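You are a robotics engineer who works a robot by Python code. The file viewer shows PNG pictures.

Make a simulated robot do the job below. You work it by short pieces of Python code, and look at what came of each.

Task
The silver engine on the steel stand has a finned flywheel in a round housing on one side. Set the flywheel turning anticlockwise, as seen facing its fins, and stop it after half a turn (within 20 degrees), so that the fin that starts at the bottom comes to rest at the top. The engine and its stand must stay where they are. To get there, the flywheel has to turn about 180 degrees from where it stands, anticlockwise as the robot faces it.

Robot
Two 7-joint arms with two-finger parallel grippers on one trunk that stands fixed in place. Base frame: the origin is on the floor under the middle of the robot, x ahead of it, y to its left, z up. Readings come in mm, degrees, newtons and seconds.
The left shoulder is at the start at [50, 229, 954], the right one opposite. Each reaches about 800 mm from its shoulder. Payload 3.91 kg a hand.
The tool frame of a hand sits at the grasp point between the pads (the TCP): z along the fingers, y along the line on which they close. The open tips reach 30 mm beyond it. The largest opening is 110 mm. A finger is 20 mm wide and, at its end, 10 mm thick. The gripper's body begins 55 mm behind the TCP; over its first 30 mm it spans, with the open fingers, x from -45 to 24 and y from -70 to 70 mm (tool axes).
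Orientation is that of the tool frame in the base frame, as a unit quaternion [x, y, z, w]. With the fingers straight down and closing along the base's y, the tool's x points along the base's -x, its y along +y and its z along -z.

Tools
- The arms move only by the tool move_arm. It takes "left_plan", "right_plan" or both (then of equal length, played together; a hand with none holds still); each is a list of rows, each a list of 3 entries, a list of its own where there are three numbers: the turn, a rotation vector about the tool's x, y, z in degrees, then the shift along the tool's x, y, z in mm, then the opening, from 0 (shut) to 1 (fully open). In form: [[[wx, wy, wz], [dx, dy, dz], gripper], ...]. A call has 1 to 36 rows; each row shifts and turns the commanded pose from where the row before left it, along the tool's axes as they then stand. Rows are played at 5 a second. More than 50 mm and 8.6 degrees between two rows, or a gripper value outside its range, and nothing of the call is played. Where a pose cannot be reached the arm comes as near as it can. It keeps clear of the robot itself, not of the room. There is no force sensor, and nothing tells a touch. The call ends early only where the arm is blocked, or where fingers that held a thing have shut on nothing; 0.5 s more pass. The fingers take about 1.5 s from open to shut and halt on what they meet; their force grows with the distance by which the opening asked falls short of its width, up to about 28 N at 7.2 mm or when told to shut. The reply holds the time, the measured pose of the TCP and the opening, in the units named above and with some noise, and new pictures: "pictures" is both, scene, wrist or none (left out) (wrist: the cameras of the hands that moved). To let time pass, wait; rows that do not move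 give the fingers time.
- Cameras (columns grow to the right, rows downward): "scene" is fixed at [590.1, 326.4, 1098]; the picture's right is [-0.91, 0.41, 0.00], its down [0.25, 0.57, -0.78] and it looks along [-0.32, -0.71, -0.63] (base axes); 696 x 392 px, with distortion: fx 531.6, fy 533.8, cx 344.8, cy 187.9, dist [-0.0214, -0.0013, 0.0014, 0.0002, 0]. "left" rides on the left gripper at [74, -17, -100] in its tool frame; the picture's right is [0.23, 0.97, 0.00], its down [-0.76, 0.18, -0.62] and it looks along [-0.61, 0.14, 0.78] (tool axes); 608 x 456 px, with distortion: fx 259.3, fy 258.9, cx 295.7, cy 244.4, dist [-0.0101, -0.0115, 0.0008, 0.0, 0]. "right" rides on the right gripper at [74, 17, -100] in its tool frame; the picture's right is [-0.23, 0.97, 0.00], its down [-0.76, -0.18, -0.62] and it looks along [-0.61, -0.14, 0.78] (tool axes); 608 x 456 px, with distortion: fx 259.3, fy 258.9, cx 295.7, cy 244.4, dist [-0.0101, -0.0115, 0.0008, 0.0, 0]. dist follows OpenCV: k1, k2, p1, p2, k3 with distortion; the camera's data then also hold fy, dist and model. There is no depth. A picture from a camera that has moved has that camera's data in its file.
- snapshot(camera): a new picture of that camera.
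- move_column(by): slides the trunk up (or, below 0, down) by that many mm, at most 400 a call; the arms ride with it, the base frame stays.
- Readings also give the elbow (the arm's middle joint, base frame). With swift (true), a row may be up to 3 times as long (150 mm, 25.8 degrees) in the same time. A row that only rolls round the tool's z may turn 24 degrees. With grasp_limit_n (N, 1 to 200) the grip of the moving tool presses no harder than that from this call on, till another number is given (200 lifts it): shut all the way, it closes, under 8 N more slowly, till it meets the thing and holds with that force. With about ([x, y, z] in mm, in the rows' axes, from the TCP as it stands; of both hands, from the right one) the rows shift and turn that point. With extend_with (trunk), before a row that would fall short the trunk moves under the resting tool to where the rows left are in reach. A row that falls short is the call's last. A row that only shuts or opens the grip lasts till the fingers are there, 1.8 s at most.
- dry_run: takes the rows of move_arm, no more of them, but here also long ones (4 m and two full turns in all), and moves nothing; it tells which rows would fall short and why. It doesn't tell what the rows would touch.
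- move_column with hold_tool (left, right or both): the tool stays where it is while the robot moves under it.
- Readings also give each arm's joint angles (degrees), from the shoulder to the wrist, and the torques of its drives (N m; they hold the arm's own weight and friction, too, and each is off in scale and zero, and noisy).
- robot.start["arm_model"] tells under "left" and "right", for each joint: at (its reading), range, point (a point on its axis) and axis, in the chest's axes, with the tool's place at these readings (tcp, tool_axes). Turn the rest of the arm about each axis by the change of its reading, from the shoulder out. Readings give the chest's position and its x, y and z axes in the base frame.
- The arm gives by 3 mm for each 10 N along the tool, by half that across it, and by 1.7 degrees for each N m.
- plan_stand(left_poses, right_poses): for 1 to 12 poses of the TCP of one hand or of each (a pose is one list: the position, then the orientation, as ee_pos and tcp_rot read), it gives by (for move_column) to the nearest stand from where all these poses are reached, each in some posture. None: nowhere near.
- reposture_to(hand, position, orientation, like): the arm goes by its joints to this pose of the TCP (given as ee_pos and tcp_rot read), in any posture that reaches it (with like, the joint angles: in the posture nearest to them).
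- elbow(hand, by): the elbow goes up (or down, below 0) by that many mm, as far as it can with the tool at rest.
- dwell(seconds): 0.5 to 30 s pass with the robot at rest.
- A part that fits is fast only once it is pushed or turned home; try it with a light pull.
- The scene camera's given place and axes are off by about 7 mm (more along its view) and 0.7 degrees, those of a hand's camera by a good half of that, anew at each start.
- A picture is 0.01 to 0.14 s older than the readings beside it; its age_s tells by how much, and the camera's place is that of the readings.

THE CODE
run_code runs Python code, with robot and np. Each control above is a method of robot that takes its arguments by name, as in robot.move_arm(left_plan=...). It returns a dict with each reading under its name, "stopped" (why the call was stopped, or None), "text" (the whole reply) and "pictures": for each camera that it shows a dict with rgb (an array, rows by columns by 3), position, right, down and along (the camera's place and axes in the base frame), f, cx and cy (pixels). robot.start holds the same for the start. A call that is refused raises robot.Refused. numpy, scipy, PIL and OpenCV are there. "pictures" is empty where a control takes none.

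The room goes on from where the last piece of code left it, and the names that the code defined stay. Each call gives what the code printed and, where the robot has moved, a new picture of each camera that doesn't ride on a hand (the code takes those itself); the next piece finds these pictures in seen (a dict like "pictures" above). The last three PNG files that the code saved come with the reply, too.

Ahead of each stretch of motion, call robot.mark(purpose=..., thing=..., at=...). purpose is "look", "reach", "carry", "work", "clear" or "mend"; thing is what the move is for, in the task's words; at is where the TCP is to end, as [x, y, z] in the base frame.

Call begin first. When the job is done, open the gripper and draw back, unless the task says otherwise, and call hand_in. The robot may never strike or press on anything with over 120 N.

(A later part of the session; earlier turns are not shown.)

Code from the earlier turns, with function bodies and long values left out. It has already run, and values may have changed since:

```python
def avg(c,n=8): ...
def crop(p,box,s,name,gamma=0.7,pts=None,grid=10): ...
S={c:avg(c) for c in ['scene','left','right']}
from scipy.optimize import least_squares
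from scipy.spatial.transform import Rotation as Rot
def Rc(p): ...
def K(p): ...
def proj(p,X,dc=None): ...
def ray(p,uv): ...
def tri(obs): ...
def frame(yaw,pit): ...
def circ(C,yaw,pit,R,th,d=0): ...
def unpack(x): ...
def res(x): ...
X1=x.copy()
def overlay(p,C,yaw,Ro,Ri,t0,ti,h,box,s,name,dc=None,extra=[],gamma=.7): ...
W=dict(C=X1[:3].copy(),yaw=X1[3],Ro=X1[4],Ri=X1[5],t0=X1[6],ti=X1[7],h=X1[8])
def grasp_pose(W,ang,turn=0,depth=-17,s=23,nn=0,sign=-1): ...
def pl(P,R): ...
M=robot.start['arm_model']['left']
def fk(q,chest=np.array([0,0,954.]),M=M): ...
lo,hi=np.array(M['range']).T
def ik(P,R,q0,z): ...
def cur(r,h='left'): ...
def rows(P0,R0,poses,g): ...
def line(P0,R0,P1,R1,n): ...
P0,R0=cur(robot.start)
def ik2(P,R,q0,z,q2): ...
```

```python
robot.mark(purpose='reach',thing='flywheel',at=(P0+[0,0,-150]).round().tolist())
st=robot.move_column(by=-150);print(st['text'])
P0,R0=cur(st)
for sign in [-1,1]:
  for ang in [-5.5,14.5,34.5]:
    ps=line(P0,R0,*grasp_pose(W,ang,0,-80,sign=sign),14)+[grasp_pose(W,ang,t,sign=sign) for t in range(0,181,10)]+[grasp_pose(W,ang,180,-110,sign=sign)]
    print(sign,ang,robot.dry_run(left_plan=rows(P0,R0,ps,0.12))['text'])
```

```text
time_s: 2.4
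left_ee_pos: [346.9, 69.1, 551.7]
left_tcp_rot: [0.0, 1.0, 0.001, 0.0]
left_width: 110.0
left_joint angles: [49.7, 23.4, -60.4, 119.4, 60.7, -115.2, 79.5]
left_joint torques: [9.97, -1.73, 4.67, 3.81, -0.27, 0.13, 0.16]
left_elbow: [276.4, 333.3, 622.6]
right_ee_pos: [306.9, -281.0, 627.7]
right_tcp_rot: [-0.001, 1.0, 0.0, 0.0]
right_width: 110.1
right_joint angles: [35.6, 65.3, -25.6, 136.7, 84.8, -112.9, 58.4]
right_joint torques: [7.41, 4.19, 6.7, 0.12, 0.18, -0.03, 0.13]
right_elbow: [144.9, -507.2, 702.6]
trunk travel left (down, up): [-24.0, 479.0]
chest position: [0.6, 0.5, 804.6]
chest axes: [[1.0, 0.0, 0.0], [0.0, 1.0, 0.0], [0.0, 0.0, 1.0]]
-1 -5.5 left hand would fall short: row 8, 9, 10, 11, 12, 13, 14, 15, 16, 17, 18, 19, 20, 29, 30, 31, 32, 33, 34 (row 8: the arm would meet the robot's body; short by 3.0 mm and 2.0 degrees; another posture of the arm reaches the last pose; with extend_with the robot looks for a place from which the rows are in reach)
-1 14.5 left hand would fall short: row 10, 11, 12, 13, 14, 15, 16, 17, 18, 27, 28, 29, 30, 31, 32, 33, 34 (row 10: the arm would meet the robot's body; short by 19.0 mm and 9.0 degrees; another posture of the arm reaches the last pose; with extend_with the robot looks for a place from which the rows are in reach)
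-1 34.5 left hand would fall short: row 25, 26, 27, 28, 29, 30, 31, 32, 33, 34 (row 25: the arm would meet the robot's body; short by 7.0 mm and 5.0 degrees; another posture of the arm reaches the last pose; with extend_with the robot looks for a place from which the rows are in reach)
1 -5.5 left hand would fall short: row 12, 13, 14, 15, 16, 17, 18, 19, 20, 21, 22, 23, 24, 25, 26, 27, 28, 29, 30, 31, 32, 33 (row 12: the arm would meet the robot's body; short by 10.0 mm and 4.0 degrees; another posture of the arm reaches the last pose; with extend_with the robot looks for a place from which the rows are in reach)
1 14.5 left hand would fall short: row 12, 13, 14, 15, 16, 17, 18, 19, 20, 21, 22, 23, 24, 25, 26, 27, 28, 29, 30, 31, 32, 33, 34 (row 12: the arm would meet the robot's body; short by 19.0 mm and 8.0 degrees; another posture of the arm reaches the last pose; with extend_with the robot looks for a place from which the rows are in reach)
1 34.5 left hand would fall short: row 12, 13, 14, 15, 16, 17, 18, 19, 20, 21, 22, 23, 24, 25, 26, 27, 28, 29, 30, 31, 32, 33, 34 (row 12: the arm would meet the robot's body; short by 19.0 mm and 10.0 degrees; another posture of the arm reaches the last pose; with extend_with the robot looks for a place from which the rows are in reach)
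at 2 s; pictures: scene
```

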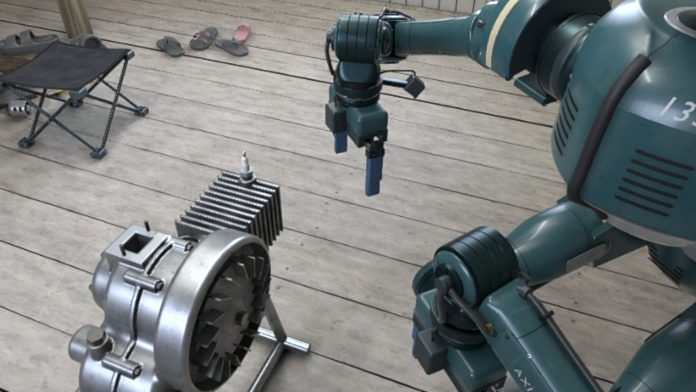

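```python
S2={c:avg(c) for c in ['scene','left','right']}
crop(S2['left'],(0,0,608,456),2,'a.png',grid=50)
crop(S2['right'],(0,0,608,456),2,'b.png',grid=50)
crop(S2['scene'],(0,0,696,392),2,'c.png',grid=50)
a,rr,uu=frame(W['yaw'],0)
def nut_pose(phi,depth):
    xx=np.cos(np.radians(phi))*rr+np.sin(np.radians(phi))*uu
    return W['C']+depth*a,np.column_stack([xx,np.cross(a,xx),a])
def approach(P0,R0,P1,R1,n,k=0):
    # swing + roll about tool z; k adds whole turns
    z0,z1=R0[:,2],R1[:,2];ax=np.cross(z0,z1);sw=ax/np.linalg.norm(ax)*np.arccos(z0@z1)
    Rs=Rot.from_rotvec(sw).as_matrix()@R0; roll=Rot.from_matrix(Rs.T@R1).as_rotvec()[2]+2*np.pi*k
    return [(P0+(P1-P0)*t,Rot.from_rotvec(sw*t).as_matrix()@R0@Rot.from_rotvec([0,0,roll*t]).as_matrix()) for t in np.arange(1,n+1)/n],np.degrees(roll)
for phi in range(0,360,60):
    ap,roll=approach(P0,R0,*nut_pose(phi,-80),14)
    if roll<-30: ap,roll=approach(P0,R0,*nut_pose(phi,-80),14,1)
    ps=ap+[nut_pose(phi+t,-28) for t in range(0,181,10)]+[nut_pose(phi+180,-110)]
    r=robot.dry_run(left_plan=rows(P0,R0,ps,0.3));print(phi,round(roll),r['text'])
print(r.keys())
```

```text
0 315 left hand would fall short: row 34 (row 34: the arm would meet the robot's body; short by 4.0 mm and 0.0 degrees; no clear posture reaches the last pose from here; it does with the tool turned by [11.0, 11.0, 0.0] degrees about the base axes; with extend_with the robot looks for a place from which the rows are in reach)
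60 255 left hand would fall short: row 34 (row 34: the arm would meet the robot's body; short by 5.0 mm and 0.0 degrees; no clear posture reaches the last pose from here; it does with the tool turned by [5.0, 5.0, -13.0] degrees about the base axes; with extend_with the robot looks for a place from which the rows are in reach)
120 195 left hand would fall short: row 34 (row 34: the arm would meet the robot's body; short by 7.0 mm and 0.0 degrees; no clear posture reaches the last pose from here; it does with the tool turned by [-5.0, -5.0, -13.0] degrees about the base axes; with extend_with the robot looks for a place from which the rows are in reach)
180 135 left hand would fall short: row 29, 30, 31, 32, 33, 34 (row 29: the arm would meet the robot's body; short by 0.0 mm and 8.0 degrees; no clear posture reaches the last pose from here; it does with the tool turned by [-8.0, -8.0, -11.0] degrees about the base axes; with extend_with the robot looks for a place from which the rows are in reach)
240 75 left hand would fall short: row 23, 24, 25, 26, 27, 28, 29, 30, 31, 32, 33, 34 (row 23: the arm would meet the robot's body; short by 0.0 mm and 9.0 degrees; no clear posture reaches the last pose from here; it does with the tool turned by [-9.0, -9.0, -7.0] degrees about the base axes; with extend_with the robot looks for a place from which the rows are in reach)
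300 15 left hand would fall short: row 17, 18, 19, 20, 21, 22, 23, 24, 25, 26, 27, 28, 29, 30, 31, 32, 33, 34 (row 17: joint 7 at its end (1 is at the shoulder); short by 1.0 mm and 8.0 degrees; no clear posture reaches the last pose from here; it does with the tool turned by [-5.0, -5.0, -13.0] degrees about the base axes; with extend_with the robot looks for a place from which the rows are in reach)
dict_keys(['stopped', 'text', 'left hand would fall short', 'pictures'])
at 2 s; pictures: scene, a.png, b.png, c.png
```

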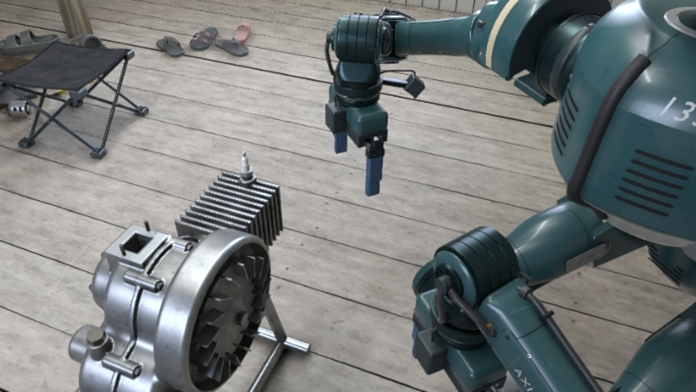

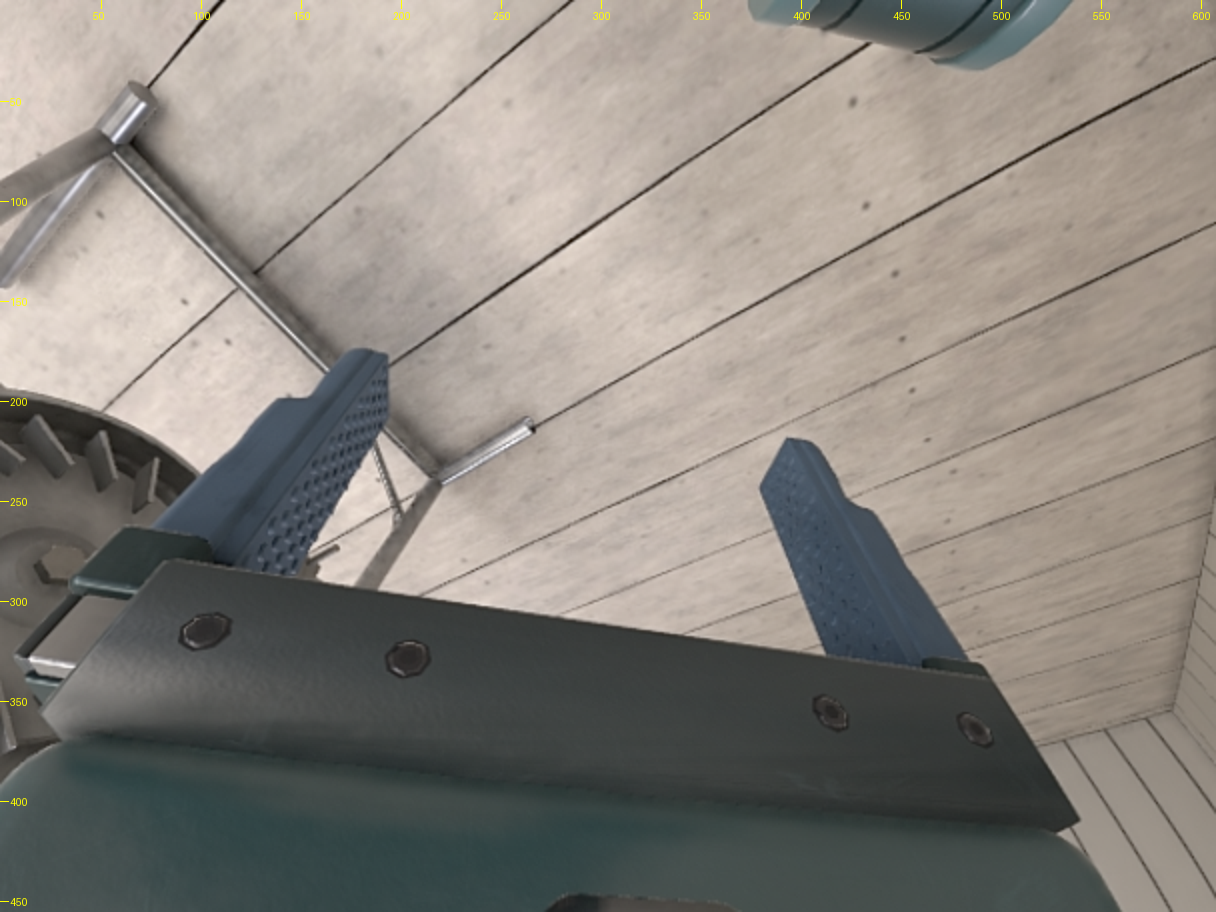

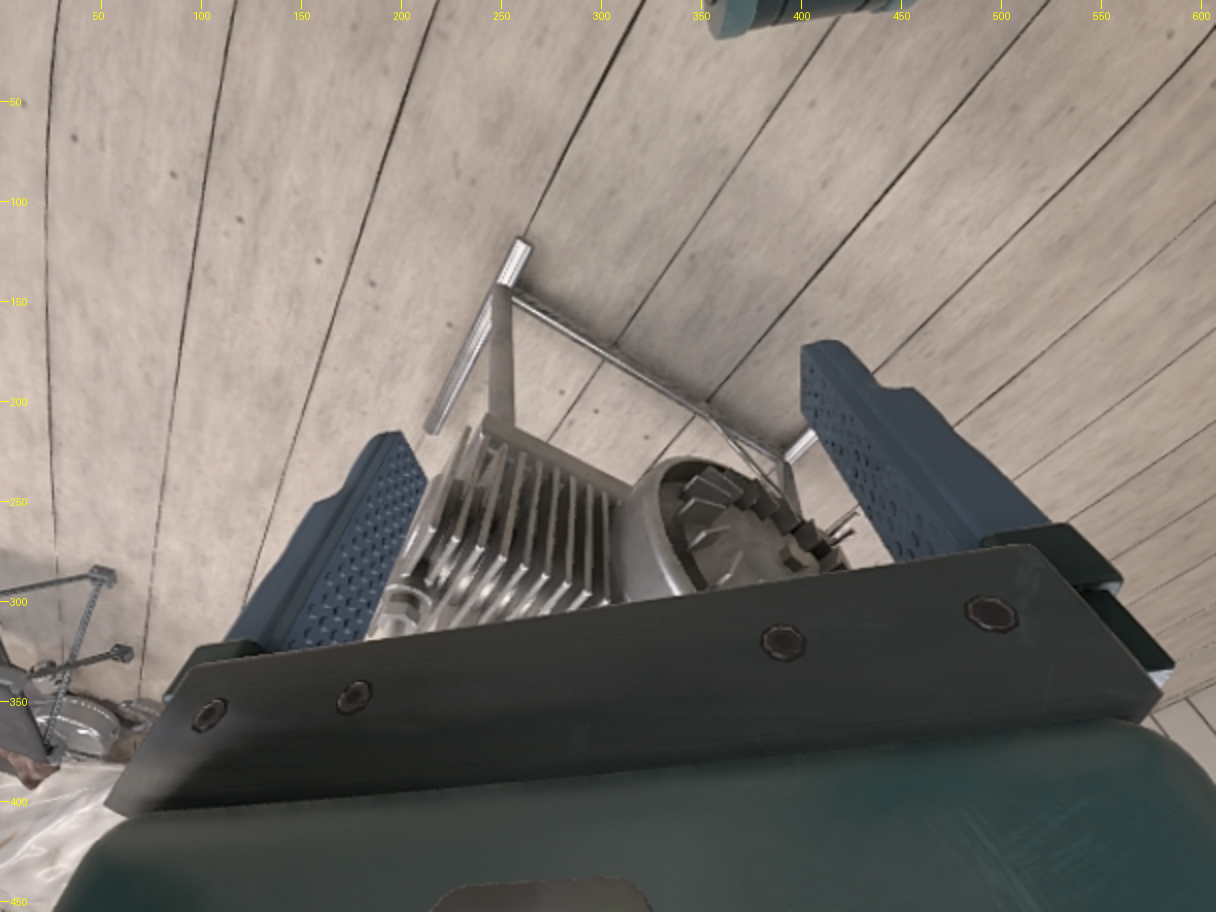

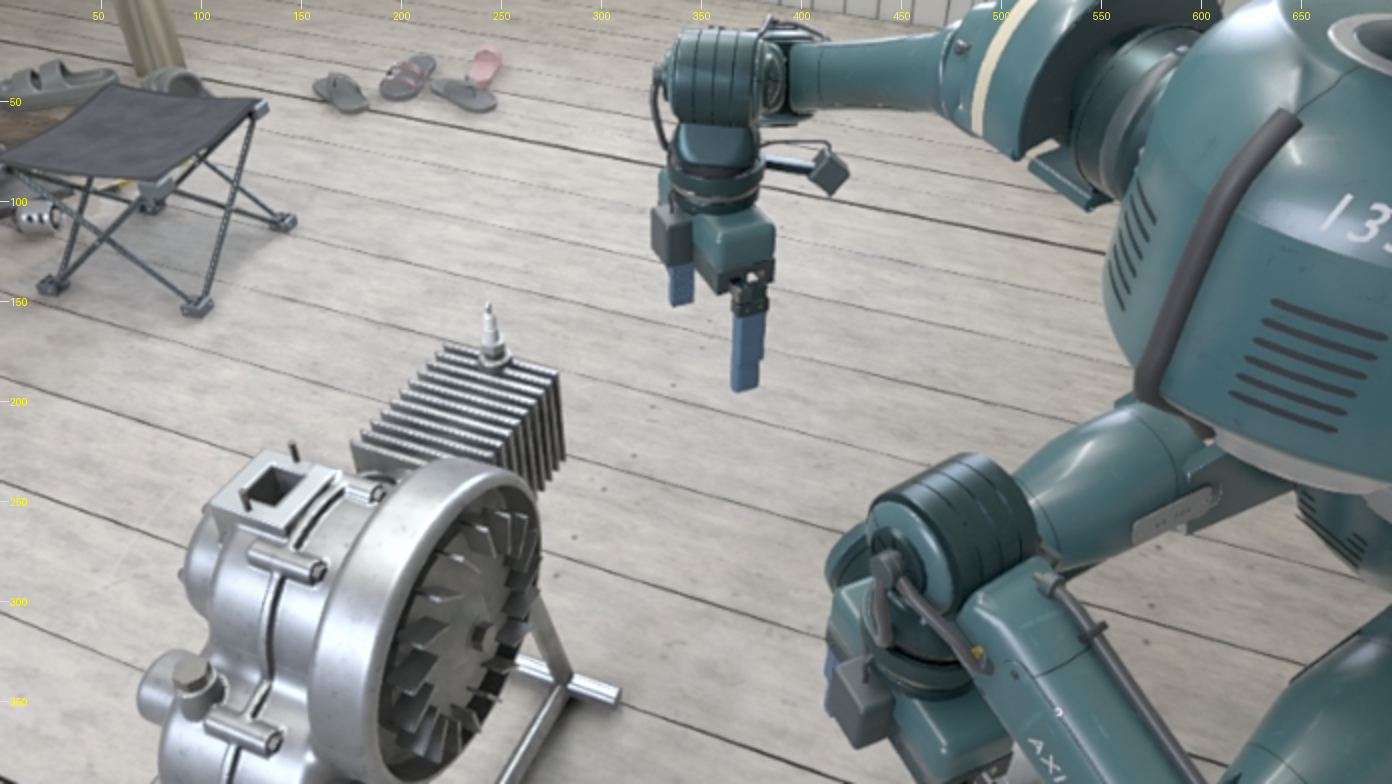

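```python
for sign,k in [(1,None),(-1,0),(-1,1)]:
  for ang in [34.5,54.5,74.5,94.5]:
    ap,roll=approach(P0,R0,*grasp_pose(W,ang,0,-65,sign=sign),14,k or 0)
    if k is None and roll<0: ap,roll=approach(P0,R0,*grasp_pose(W,ang,0,-65,sign=sign),14,1)
    ps=ap+[grasp_pose(W,ang,t,sign=sign) for t in range(0,181,10)]+[grasp_pose(W,ang,180,-60,sign=sign),grasp_pose(W,ang,180,-110,sign=sign)]
    try: print(sign,ang,round(roll),robot.dry_run(left_plan=rows(P0,R0,ps,0.12))['text'])
    except Exception as ex: print(ex)
```

```text
1 34.5 257 every row is in reach
1 54.5 237 every row is in reach
1 74.5 217 left hand would fall short: row 33 (row 33: the arm would meet the robot's body; short by 7.0 mm and 5.0 degrees; no clear posture reaches the last pose from here; it does with the tool turned by [-1.0, -1.0, -15.0] degrees about the base axes; with extend_with the robot looks for a place from which the rows are in reach)
1 94.5 197 left hand would fall short: row 31, 32, 33, 34, 35 (row 31: the arm would meet the robot's body; short by 3.0 mm and 2.0 degrees; no clear posture reaches the last pose from here; it does with the tool turned by [3.0, 3.0, -14.0] degrees about the base axes; with extend_with the robot looks for a place from which the rows are in reach)
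-1 34.5 77 left hand would fall short: row 25, 26, 27, 28, 29, 30, 31, 32, 33, 34, 35 (row 25: the arm would meet the robot's body; short by 5.0 mm and 4.0 degrees; another posture of the arm reaches the last pose; with extend_with the robot looks for a place from which the rows are in reach)
-1 54.5 57 left hand would fall short: row 23, 24, 25, 26, 27, 28, 29, 30, 31, 32, 33, 34, 35 (row 23: the arm would meet the robot's body; short by 4.0 mm and 3.0 degrees; another posture of the arm reaches the last pose; with extend_with the robot looks for a place from which the rows are in reach)
-1 74.5 37 left hand would fall short: row 21, 22, 23, 24, 25, 26, 27, 28, 29, 30, 31, 32, 33, 34, 35 (row 21: the arm would meet the robot's body; short by 3.0 mm and 3.0 degrees; another posture of the arm reaches the last pose; with extend_with the robot looks for a place from which the rows are in reach)
-1 94.5 17 left hand would fall short: row 19, 20, 21, 22, 23, 24, 25, 26, 27, 28, 29, 30, 31, 32, 33, 34, 35 (row 19: the arm would meet the robot's body; short by 4.0 mm and 3.0 degrees; no clear posture reaches the last pose from here; it does with the tool turned by [-5.0, -5.0, -13.0] degrees about the base axes; with extend_with the robot looks for a place from which the rows are in reach)
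-1 34.5 437 left hand would fall short: row 12, 13, 14, 15, 16, 17, 18, 19, 20, 21 (row 12: joint 3, 7 at its end (1 is at the shoulder); short by 5.0 mm and 9.0 degrees; another posture of the arm reaches the last pose; with extend_with the robot looks for a place from which the rows are in reach)
-1 54.5 417 left hand would fall short: row 13, 14, 15, 16, 17, 18, 19 (row 13: joint 3, 7 at its end (1 is at the shoulder); short by 12.0 mm and 21.0 degrees; another posture of the arm reaches the last pose; with extend_with the robot looks for a place from which the rows are in reach)
-1 74.5 397 left hand would fall short: row 14, 15, 16, 17 (row 14: joint 3, 7 at its end (1 is at the shoulder); short by 17.0 mm and 30.0 degrees; another posture of the arm reaches the last pose; with extend_with the robot looks for a place from which the rows are in reach)
-1 94.5 377 left hand would fall short: row 14, 15, 35 (row 14: joint 3, 7 at its end (1 is at the shoulder); short by 4.0 mm and 7.0 degrees; no clear posture reaches the last pose from here; it does with the tool turned by [-5.0, -5.0, -13.0] degrees about the base axes; with extend_with the robot looks for a place from which the rows are in reach)
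at 2 s; pictures: scene
```

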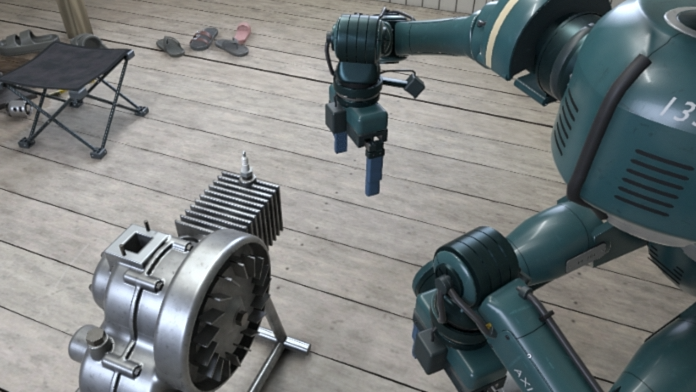

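```python
ANG=54.5
Pp,Rp=grasp_pose(W,ANG,0,-65,sign=1)
ap,roll=approach(P0,R0,Pp,Rp,31)
g=np.interp(np.arange(31),[0,20],[0.96,0.125])
rf=np.array([[307,-216,z] for z in range(598,760,10)],float)
md=[];dep=[]
for (P,R),gg in zip(ap,g):
    loc=np.array([[74,-17,-100],[0,gg*55+10,30],[0,-gg*55-10,30],[24,70,-55],[-45,70,-55],[24,-70,-55],[-45,-70,-55],[0,0,-190]])
    Q=P+loc@R.T; md.append(np.min(np.linalg.norm(Q[:,None]-rf,axis=2)));dep.append(((Q-W['C'])@a).max())
print(min(md),max(dep))
plan=rows(P0,R0,ap,g)
d=robot.dry_run(left_plan=plan);print(d['text'])
if 'every row' in d['text'] and min(md)>70 and max(dep)<-30:
    robot.mark(purpose='reach',thing='flywheel fin',at=grasp_pose(W,ANG,sign=1)[0].round().tolist())
    st=robot.move_arm(left_plan=plan);print(st['text'],Pp)
    S3={c:avg(c) for c in ['scene','left','right']}
    overlay(S3['left'],W['C'],W['yaw'],*X1[4:9],(0,0,608,456),2,'a.png',None,[(108,10)])
    crop(S3['right'],(0,0,608,456),2,'b.png',grid=50)
```

```text
82.89968738653391 -34.99999999999998
left hand would fall short: row 23, 24, 25, 26, 27, 28, 29, 30, 31 (row 23: the arm would meet the robot's body; short by 8.0 mm and 4.0 degrees; another posture of the arm reaches the last pose; with extend_with the robot looks for a place from which the rows are in reach)
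at 2 s; pictures: scene
```

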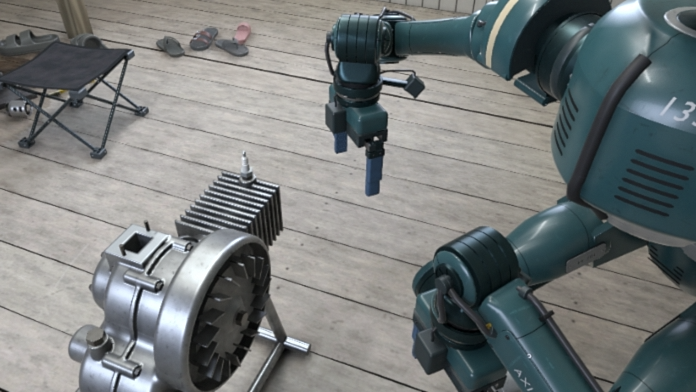

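```python
def approach2(P0,R0,P1,R1,fr=1,fs=1,bump=np.zeros(3),step=8.4,fp=1):
    z0,z1=R0[:,2],R1[:,2];ax=np.cross(z0,z1);sw=ax/np.linalg.norm(ax)*np.arccos(z0@z1)
    Rs=Rot.from_rotvec(sw).as_matrix()@R0; roll=Rot.from_matrix(Rs.T@R1).as_rotvec()[2]%(2*np.pi)
    e=lambda t,k: 1-(1-t)**k if k>=1 else t**(1/k)
    def F(t): return (P0+(P1-P0)*e(t,fp)+bump*np.sin(np.pi*t),Rot.from_rotvec(sw*e(t,fs)).as_matrix()@R0@Rot.from_rotvec([0,0,roll*e(t,fr)]).as_matrix())
    ts=np.linspace(0,1,301);Q=[F(t) for t in ts]
    L=np.r_[0,np.cumsum([max(np.degrees(Rot.from_matrix(A[1].T@B[1]).magnitude()),np.linalg.norm(A[0]-B[0])*8.4/25) for A,B in zip(Q,Q[1:])])]
    n=int(np.ceil(L[-1]/step));return [F(t) for t in np.interp(np.arange(1,n+1)/n*L[-1],L,ts)]
q=np.array(st['left_joint angles'])
for i,(P,R) in enumerate(ap):
    q,e=ik(P,R,q,804.6)
    if i%3==0: print(i,q,fk(q,np.array([0,0,804.6]))[2][[3,5]].ravel())
for fr,fs,fp,b in [(1,1,1,[0,0,0]),(1,1,1,[20,20,0]),(1,1,1,[30,30,20]),(1,1,1,[0,0,30]),(1.5,1,1,[0,0,0]),(1,.6,1,[0,0,0]),(1,1.5,1,[0,0,0]),(1.5,.6,1,[20,20,0])]:
    ps=approach2(P0,R0,Pp,Rp,fr,fs,np.array(b),fp=fp)
    n=len(ps);m=36-n
    if m>=4: ps=ps+[grasp_pose(W,ANG,t,sign=1) for t in np.linspace(0,180,m)]
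    try: print(fr,fs,fp,b,n,robot.dry_run(left_plan=rows(P0,R0,ps,0.125))['text'])
    except Exception as ex: print(n,ex)
```

```text
0 [  48.78   23.09  -59.94  119.78   58.24 -113.42   82.68] [276.26 334.69 619.75 343.44  67.78 740.91]
3 [  45.53   21.78  -58.68  121.21   50.38 -108.01   92.61] [267.28 328.21 605.91 333.23  65.05 735.64]
6 [  41.51   20.28  -57.53  122.16   41.98 -101.99  102.13] [254.69 320.64 589.57 323.65  61.71 726.06]
9 [ 36.73  18.46 -56.37 122.41  33.28 -95.06 111.2 ] [237.94 311.41 571.32 315.13  57.29 712.36]
12 [ 31.26  16.2  -55.05 121.75  24.67 -86.94 119.78] [216.69 299.79 552.14 308.11  51.38 694.82]
15 [ 25.27  13.34 -53.38 119.99  16.65 -77.36 127.86] [191.18 284.91 533.54 302.99  43.56 673.81]
18 [ 19.07   9.7  -51.22 116.95   9.81 -66.21 135.36] [162.61 265.87 517.38 300.1   33.49 649.76]
21 [ 13.15   5.19 -48.53 112.5    4.85 -53.55 142.05] [133.5  242.14 505.62 299.75  20.86 623.19]
24 [  8.23   0.01 -45.54 106.53   2.71 -39.7  147.49] [108.3  214.78 499.75 302.18   5.43 594.69]
27 [  5.5   -4.96 -43.1   98.92   4.48 -25.11 151.63] [ 94.09 188.57 499.72 307.56 -12.97 564.87]
30 [  6.35  -8.32 -42.87  89.44  10.16  -9.96 155.94] [ 98.31 170.67 503.28 315.99 -34.46 534.38]
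1 1 1 [0, 0, 0] 31 every row is in reach
1 1 1 [20, 20, 0] 31 every row is in reach
1 1 1 [30, 30, 20] 31 every row is in reach
1 1 1 [0, 0, 30] 31 every row is in reach
1.5 1 1 [0, 0, 0] 31 every row is in reach
1 0.6 1 [0, 0, 0] 31 every row is in reach
1 1.5 1 [0, 0, 0] 31 every row is in reach
1.5 0.6 1 [20, 20, 0] 32 every row is in reach
at 2 s; pictures: scene
```

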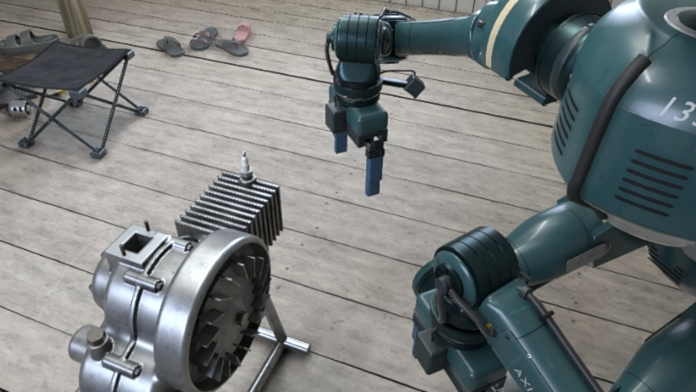

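```python
ap=approach2(P0,R0,Pp,Rp)
g=np.interp(np.arange(len(ap)),[0,20],[0.96,0.125])
md=[];dep=[]
for (P,R),gg in zip(ap,g):
    loc=np.array([[74,-17,-100],[0,gg*55+10,30],[0,-gg*55-10,30],[24,70,-55],[-45,70,-55],[24,-70,-55],[-45,-70,-55],[0,0,-190]])
    Q=P+loc@R.T; md.append(np.min(np.linalg.norm(Q[:,None]-rf,axis=2)));dep.append(((Q-W['C'])@a).max())
print(min(md),max(dep))
plan=rows(P0,R0,ap,g)
d=robot.dry_run(left_plan=plan);print(d['text'])
if 'every row' in d['text'] and min(md)>70 and max(dep)<-30:
    robot.mark(purpose='reach',thing='flywheel fin',at=grasp_pose(W,ANG,sign=1)[0].round().tolist())
    st=robot.move_arm(left_plan=plan);print(st['text'],Pp)
    S3={c:avg(c) for c in ['scene','left','right']}
    overlay(S3['left'],W['C'],W['yaw'],*X1[4:9],(0,0,608,456),2,'a.png',None,[(108,10)])
    crop(S3['right'],(0,0,608,456),2,'b.png',grid=50)
```

```text
77.44498104231866 -34.99999999999998
every row is in reach
time_s: 9.1
left_ee_pos: [448.0, -168.4, 535.4]
left_tcp_rot: [0.618, -0.338, 0.681, 0.2]
left_width: 14.1
left_joint angles: [74.6, -1.2, -126.5, 89.6, -39.5, -63.3, -62.4]
left_joint torques: [11.68, -2.96, 6.05, 2.24, -0.77, -0.52, 0.23]
left_elbow: [347.2, 204.0, 710.5]
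right_ee_pos: [306.7, -281.0, 627.4]
right_tcp_rot: [-0.001, 1.0, -0.001, -0.001]
right_width: 110.1
right_joint angles: [35.7, 65.3, -25.6, 136.7, 84.9, -113.0, 58.4]
right_joint torques: [7.34, 4.19, 6.9, 0.58, 0.01, 0.08, 0.14]
right_elbow: [144.9, -507.2, 702.6]
left joints allow a turn about the tool's z of: [130.0, -170.0]
trunk travel left (down, up): [-24.0, 479.0]
chest position: [0.6, 0.3, 804.0]
chest axes: [[1.0, 0.0, 0.0], [0.0, 1.0, 0.0], [0.0, 0.0, 1.0]] [ 449.74 -169.41  534.36]
at 9 s; pictures: scene, a.png, b.png
```

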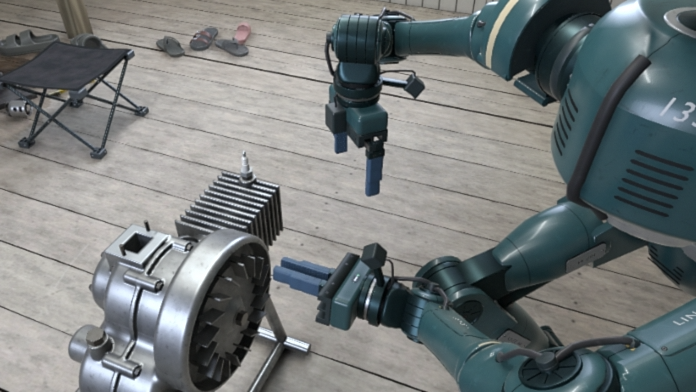

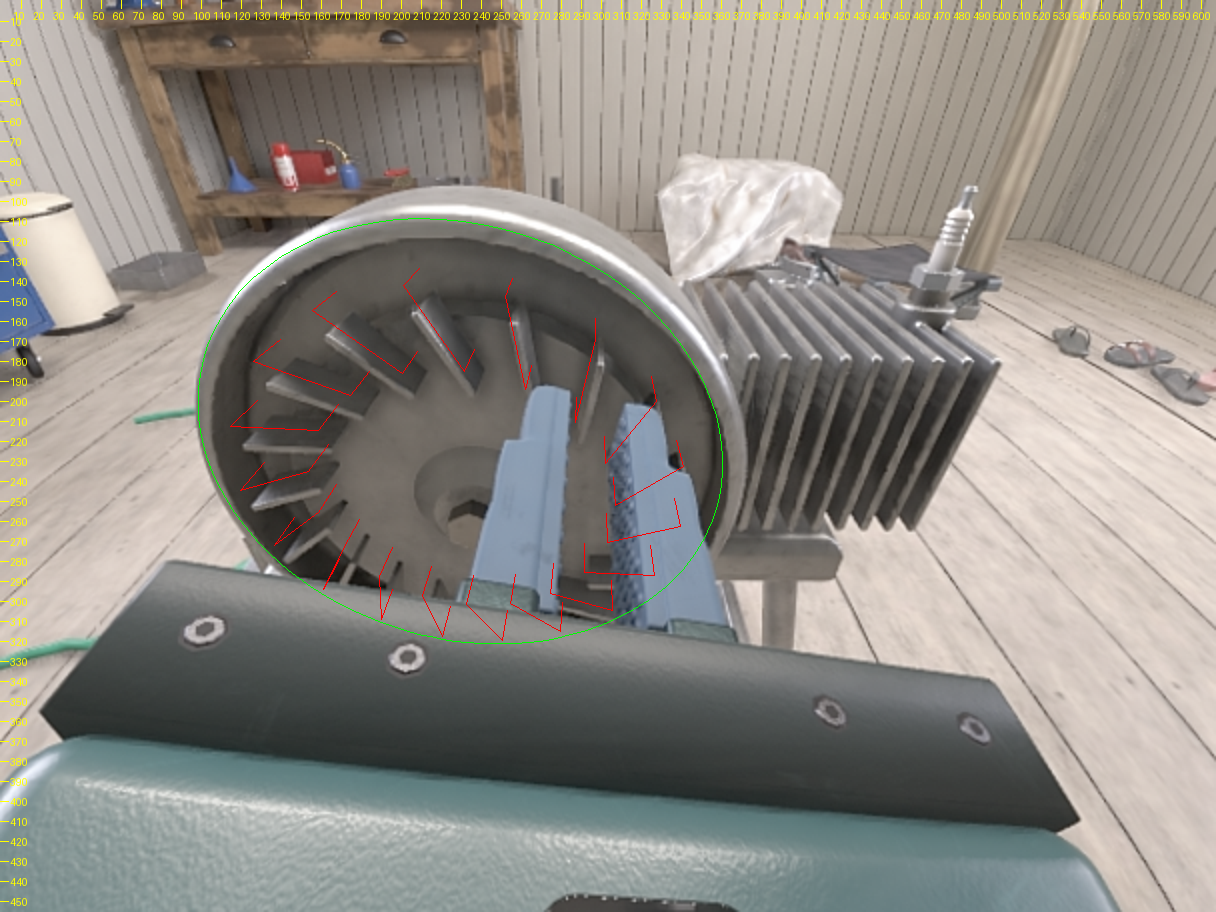

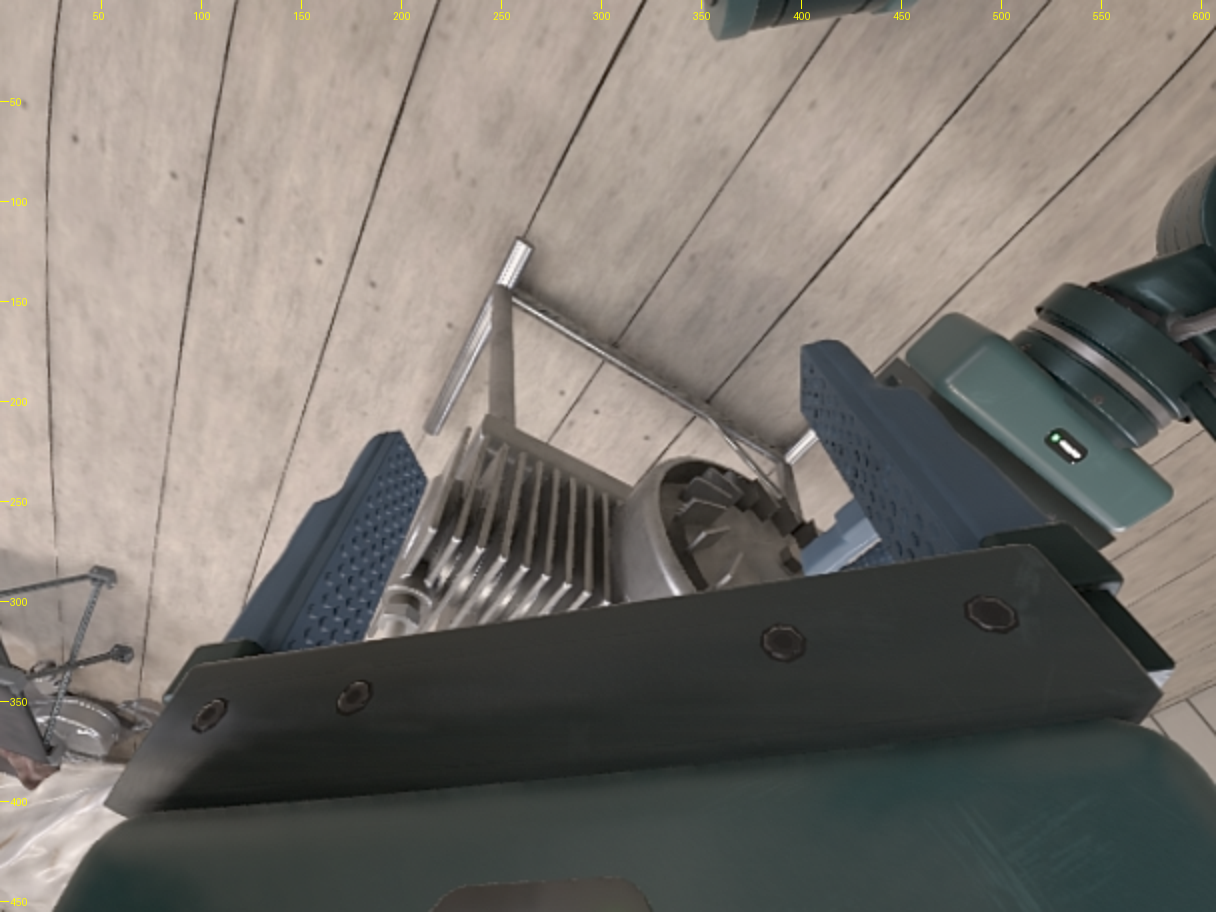

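```python
crop(S3['left'],(110,135,240,305),7,'a.png')
crop(S3['left'],(220,135,360,315),7,'b.png')
crop(S3['scene'],(225,225,345,325),9,'c.png')
print(S3['left']['position'],cur(st)[0]+cur(st)[1]@[74,-17,-100])
P,R=cur(st)
for w,p,(P,R) in [(14.1,S3['left'],cur(st)),(110,S['left'],cur(robot.start))]:
    print(proj(p,P+np.array([[10,-w/2-10,30],[10,-w/2,30],[-10,-w/2,30],[-10,w/2,30],[10,w/2,30],[10,w/2+10,30]])@R.T))
```

```text
[379.1 -98.3 610.4] [377.53 -96.64 610.56]
[[267.6  186.27]
 [285.92 190.1 ]
 [278.96 220.31]
 [302.28 224.77]
 [311.11 195.37]
 [328.55 199.03]]
[[178.67 161.75]
 [198.23 165.9 ]
 [198.14 198.79]
 [376.75 234.26]
 [390.95 207.5 ]
 [406.48 210.91]]
at 9 s; pictures: a.png, b.png, c.png
```

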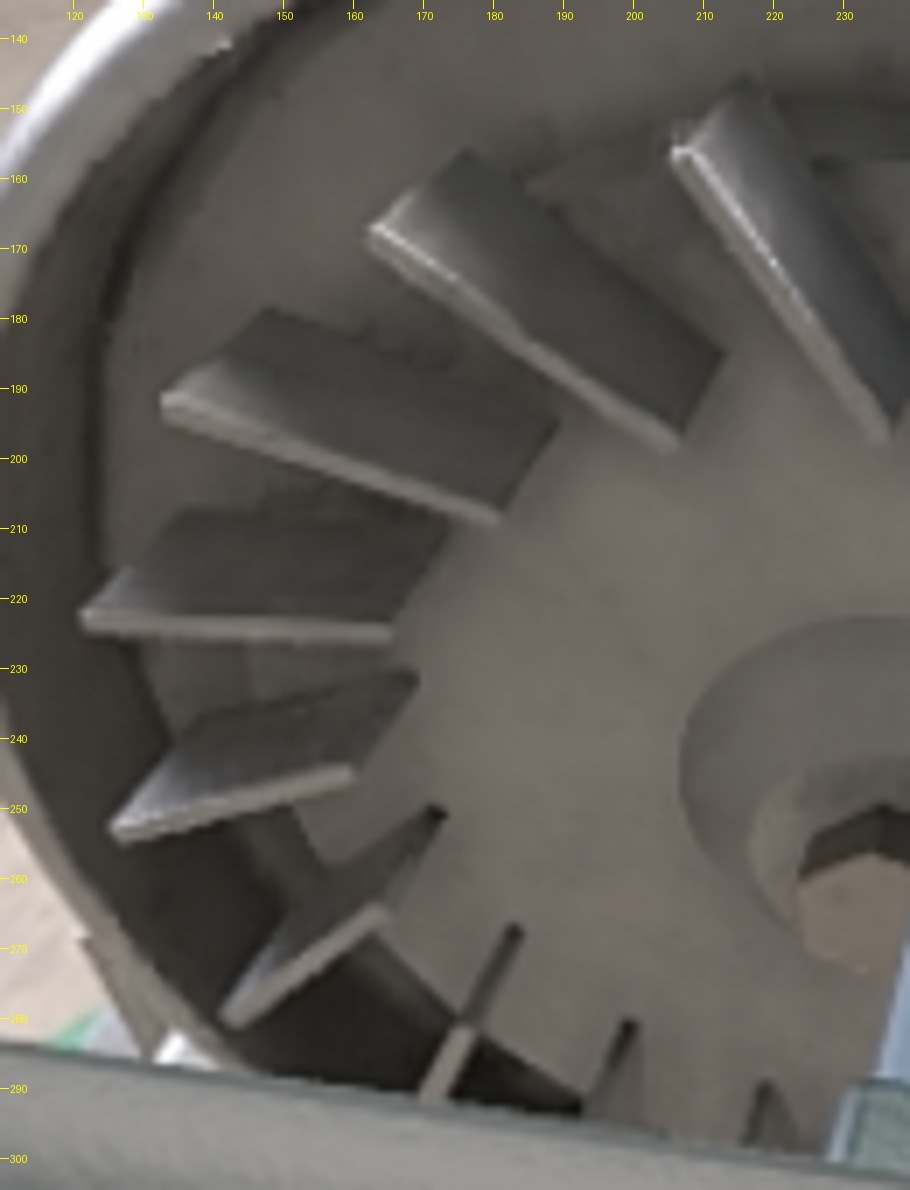

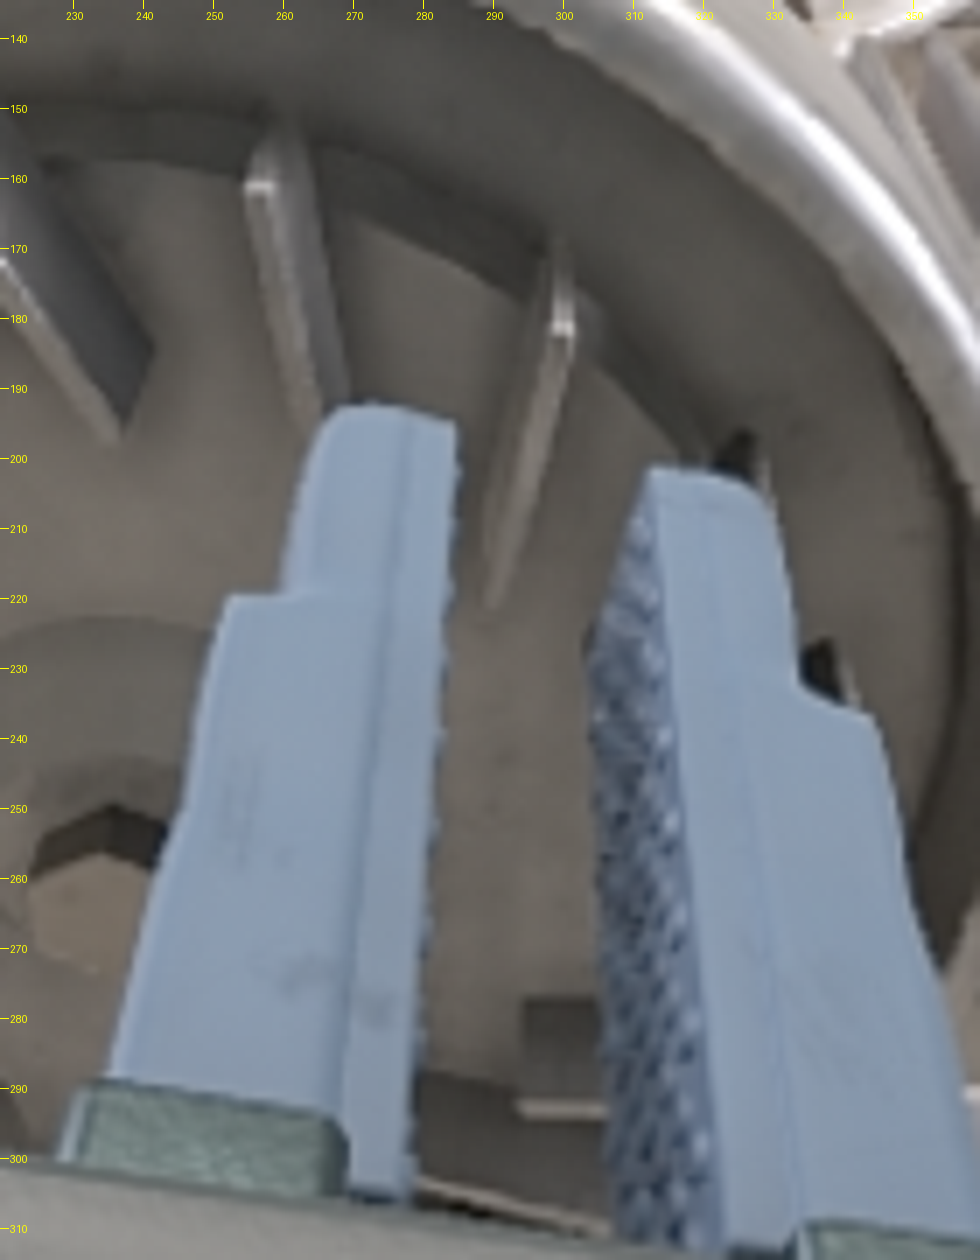

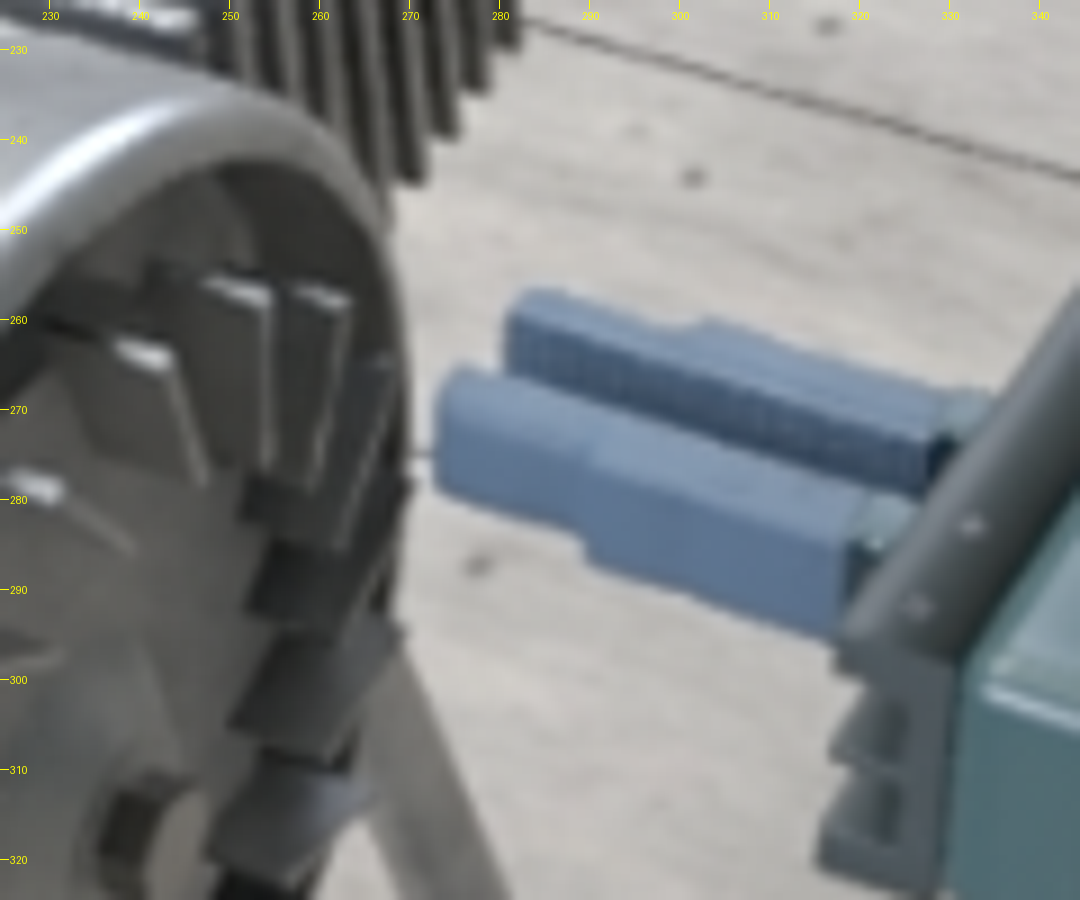

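```python
crop(S2['left'],(0,160,210,320),6,'a.png')
crop(S2['left'],(360,200,460,280),8,'b.png')
crop(S2['scene'],(320,130,400,210),10,'c.png')
P,R=cur(st,'right');w=110
print(proj(S2['scene'],P+np.array([[10,-w/2,30],[-10,-w/2,30],[-10,w/2+10,30],[10,w/2+10,30]])@R.T))
P,R=cur(st);w=14.1
print(proj(S3['scene'],P+np.array([[10,-w/2-10,30],[-10,-w/2-10,30],[10,-w/2,30],[10,w/2,30],[10,w/2+10,30]])@R.T))
```

```text
[[343.83 149.41]
 [332.7  152.28]
 [364.53 195.06]
 [376.61 191.53]]
[[269.57 267.82]
 [269.32 279.45]
 [272.9  264.03]
 [277.46 258.82]
 [280.62 255.23]]
at 9 s; pictures: a.png, b.png, c.png
```

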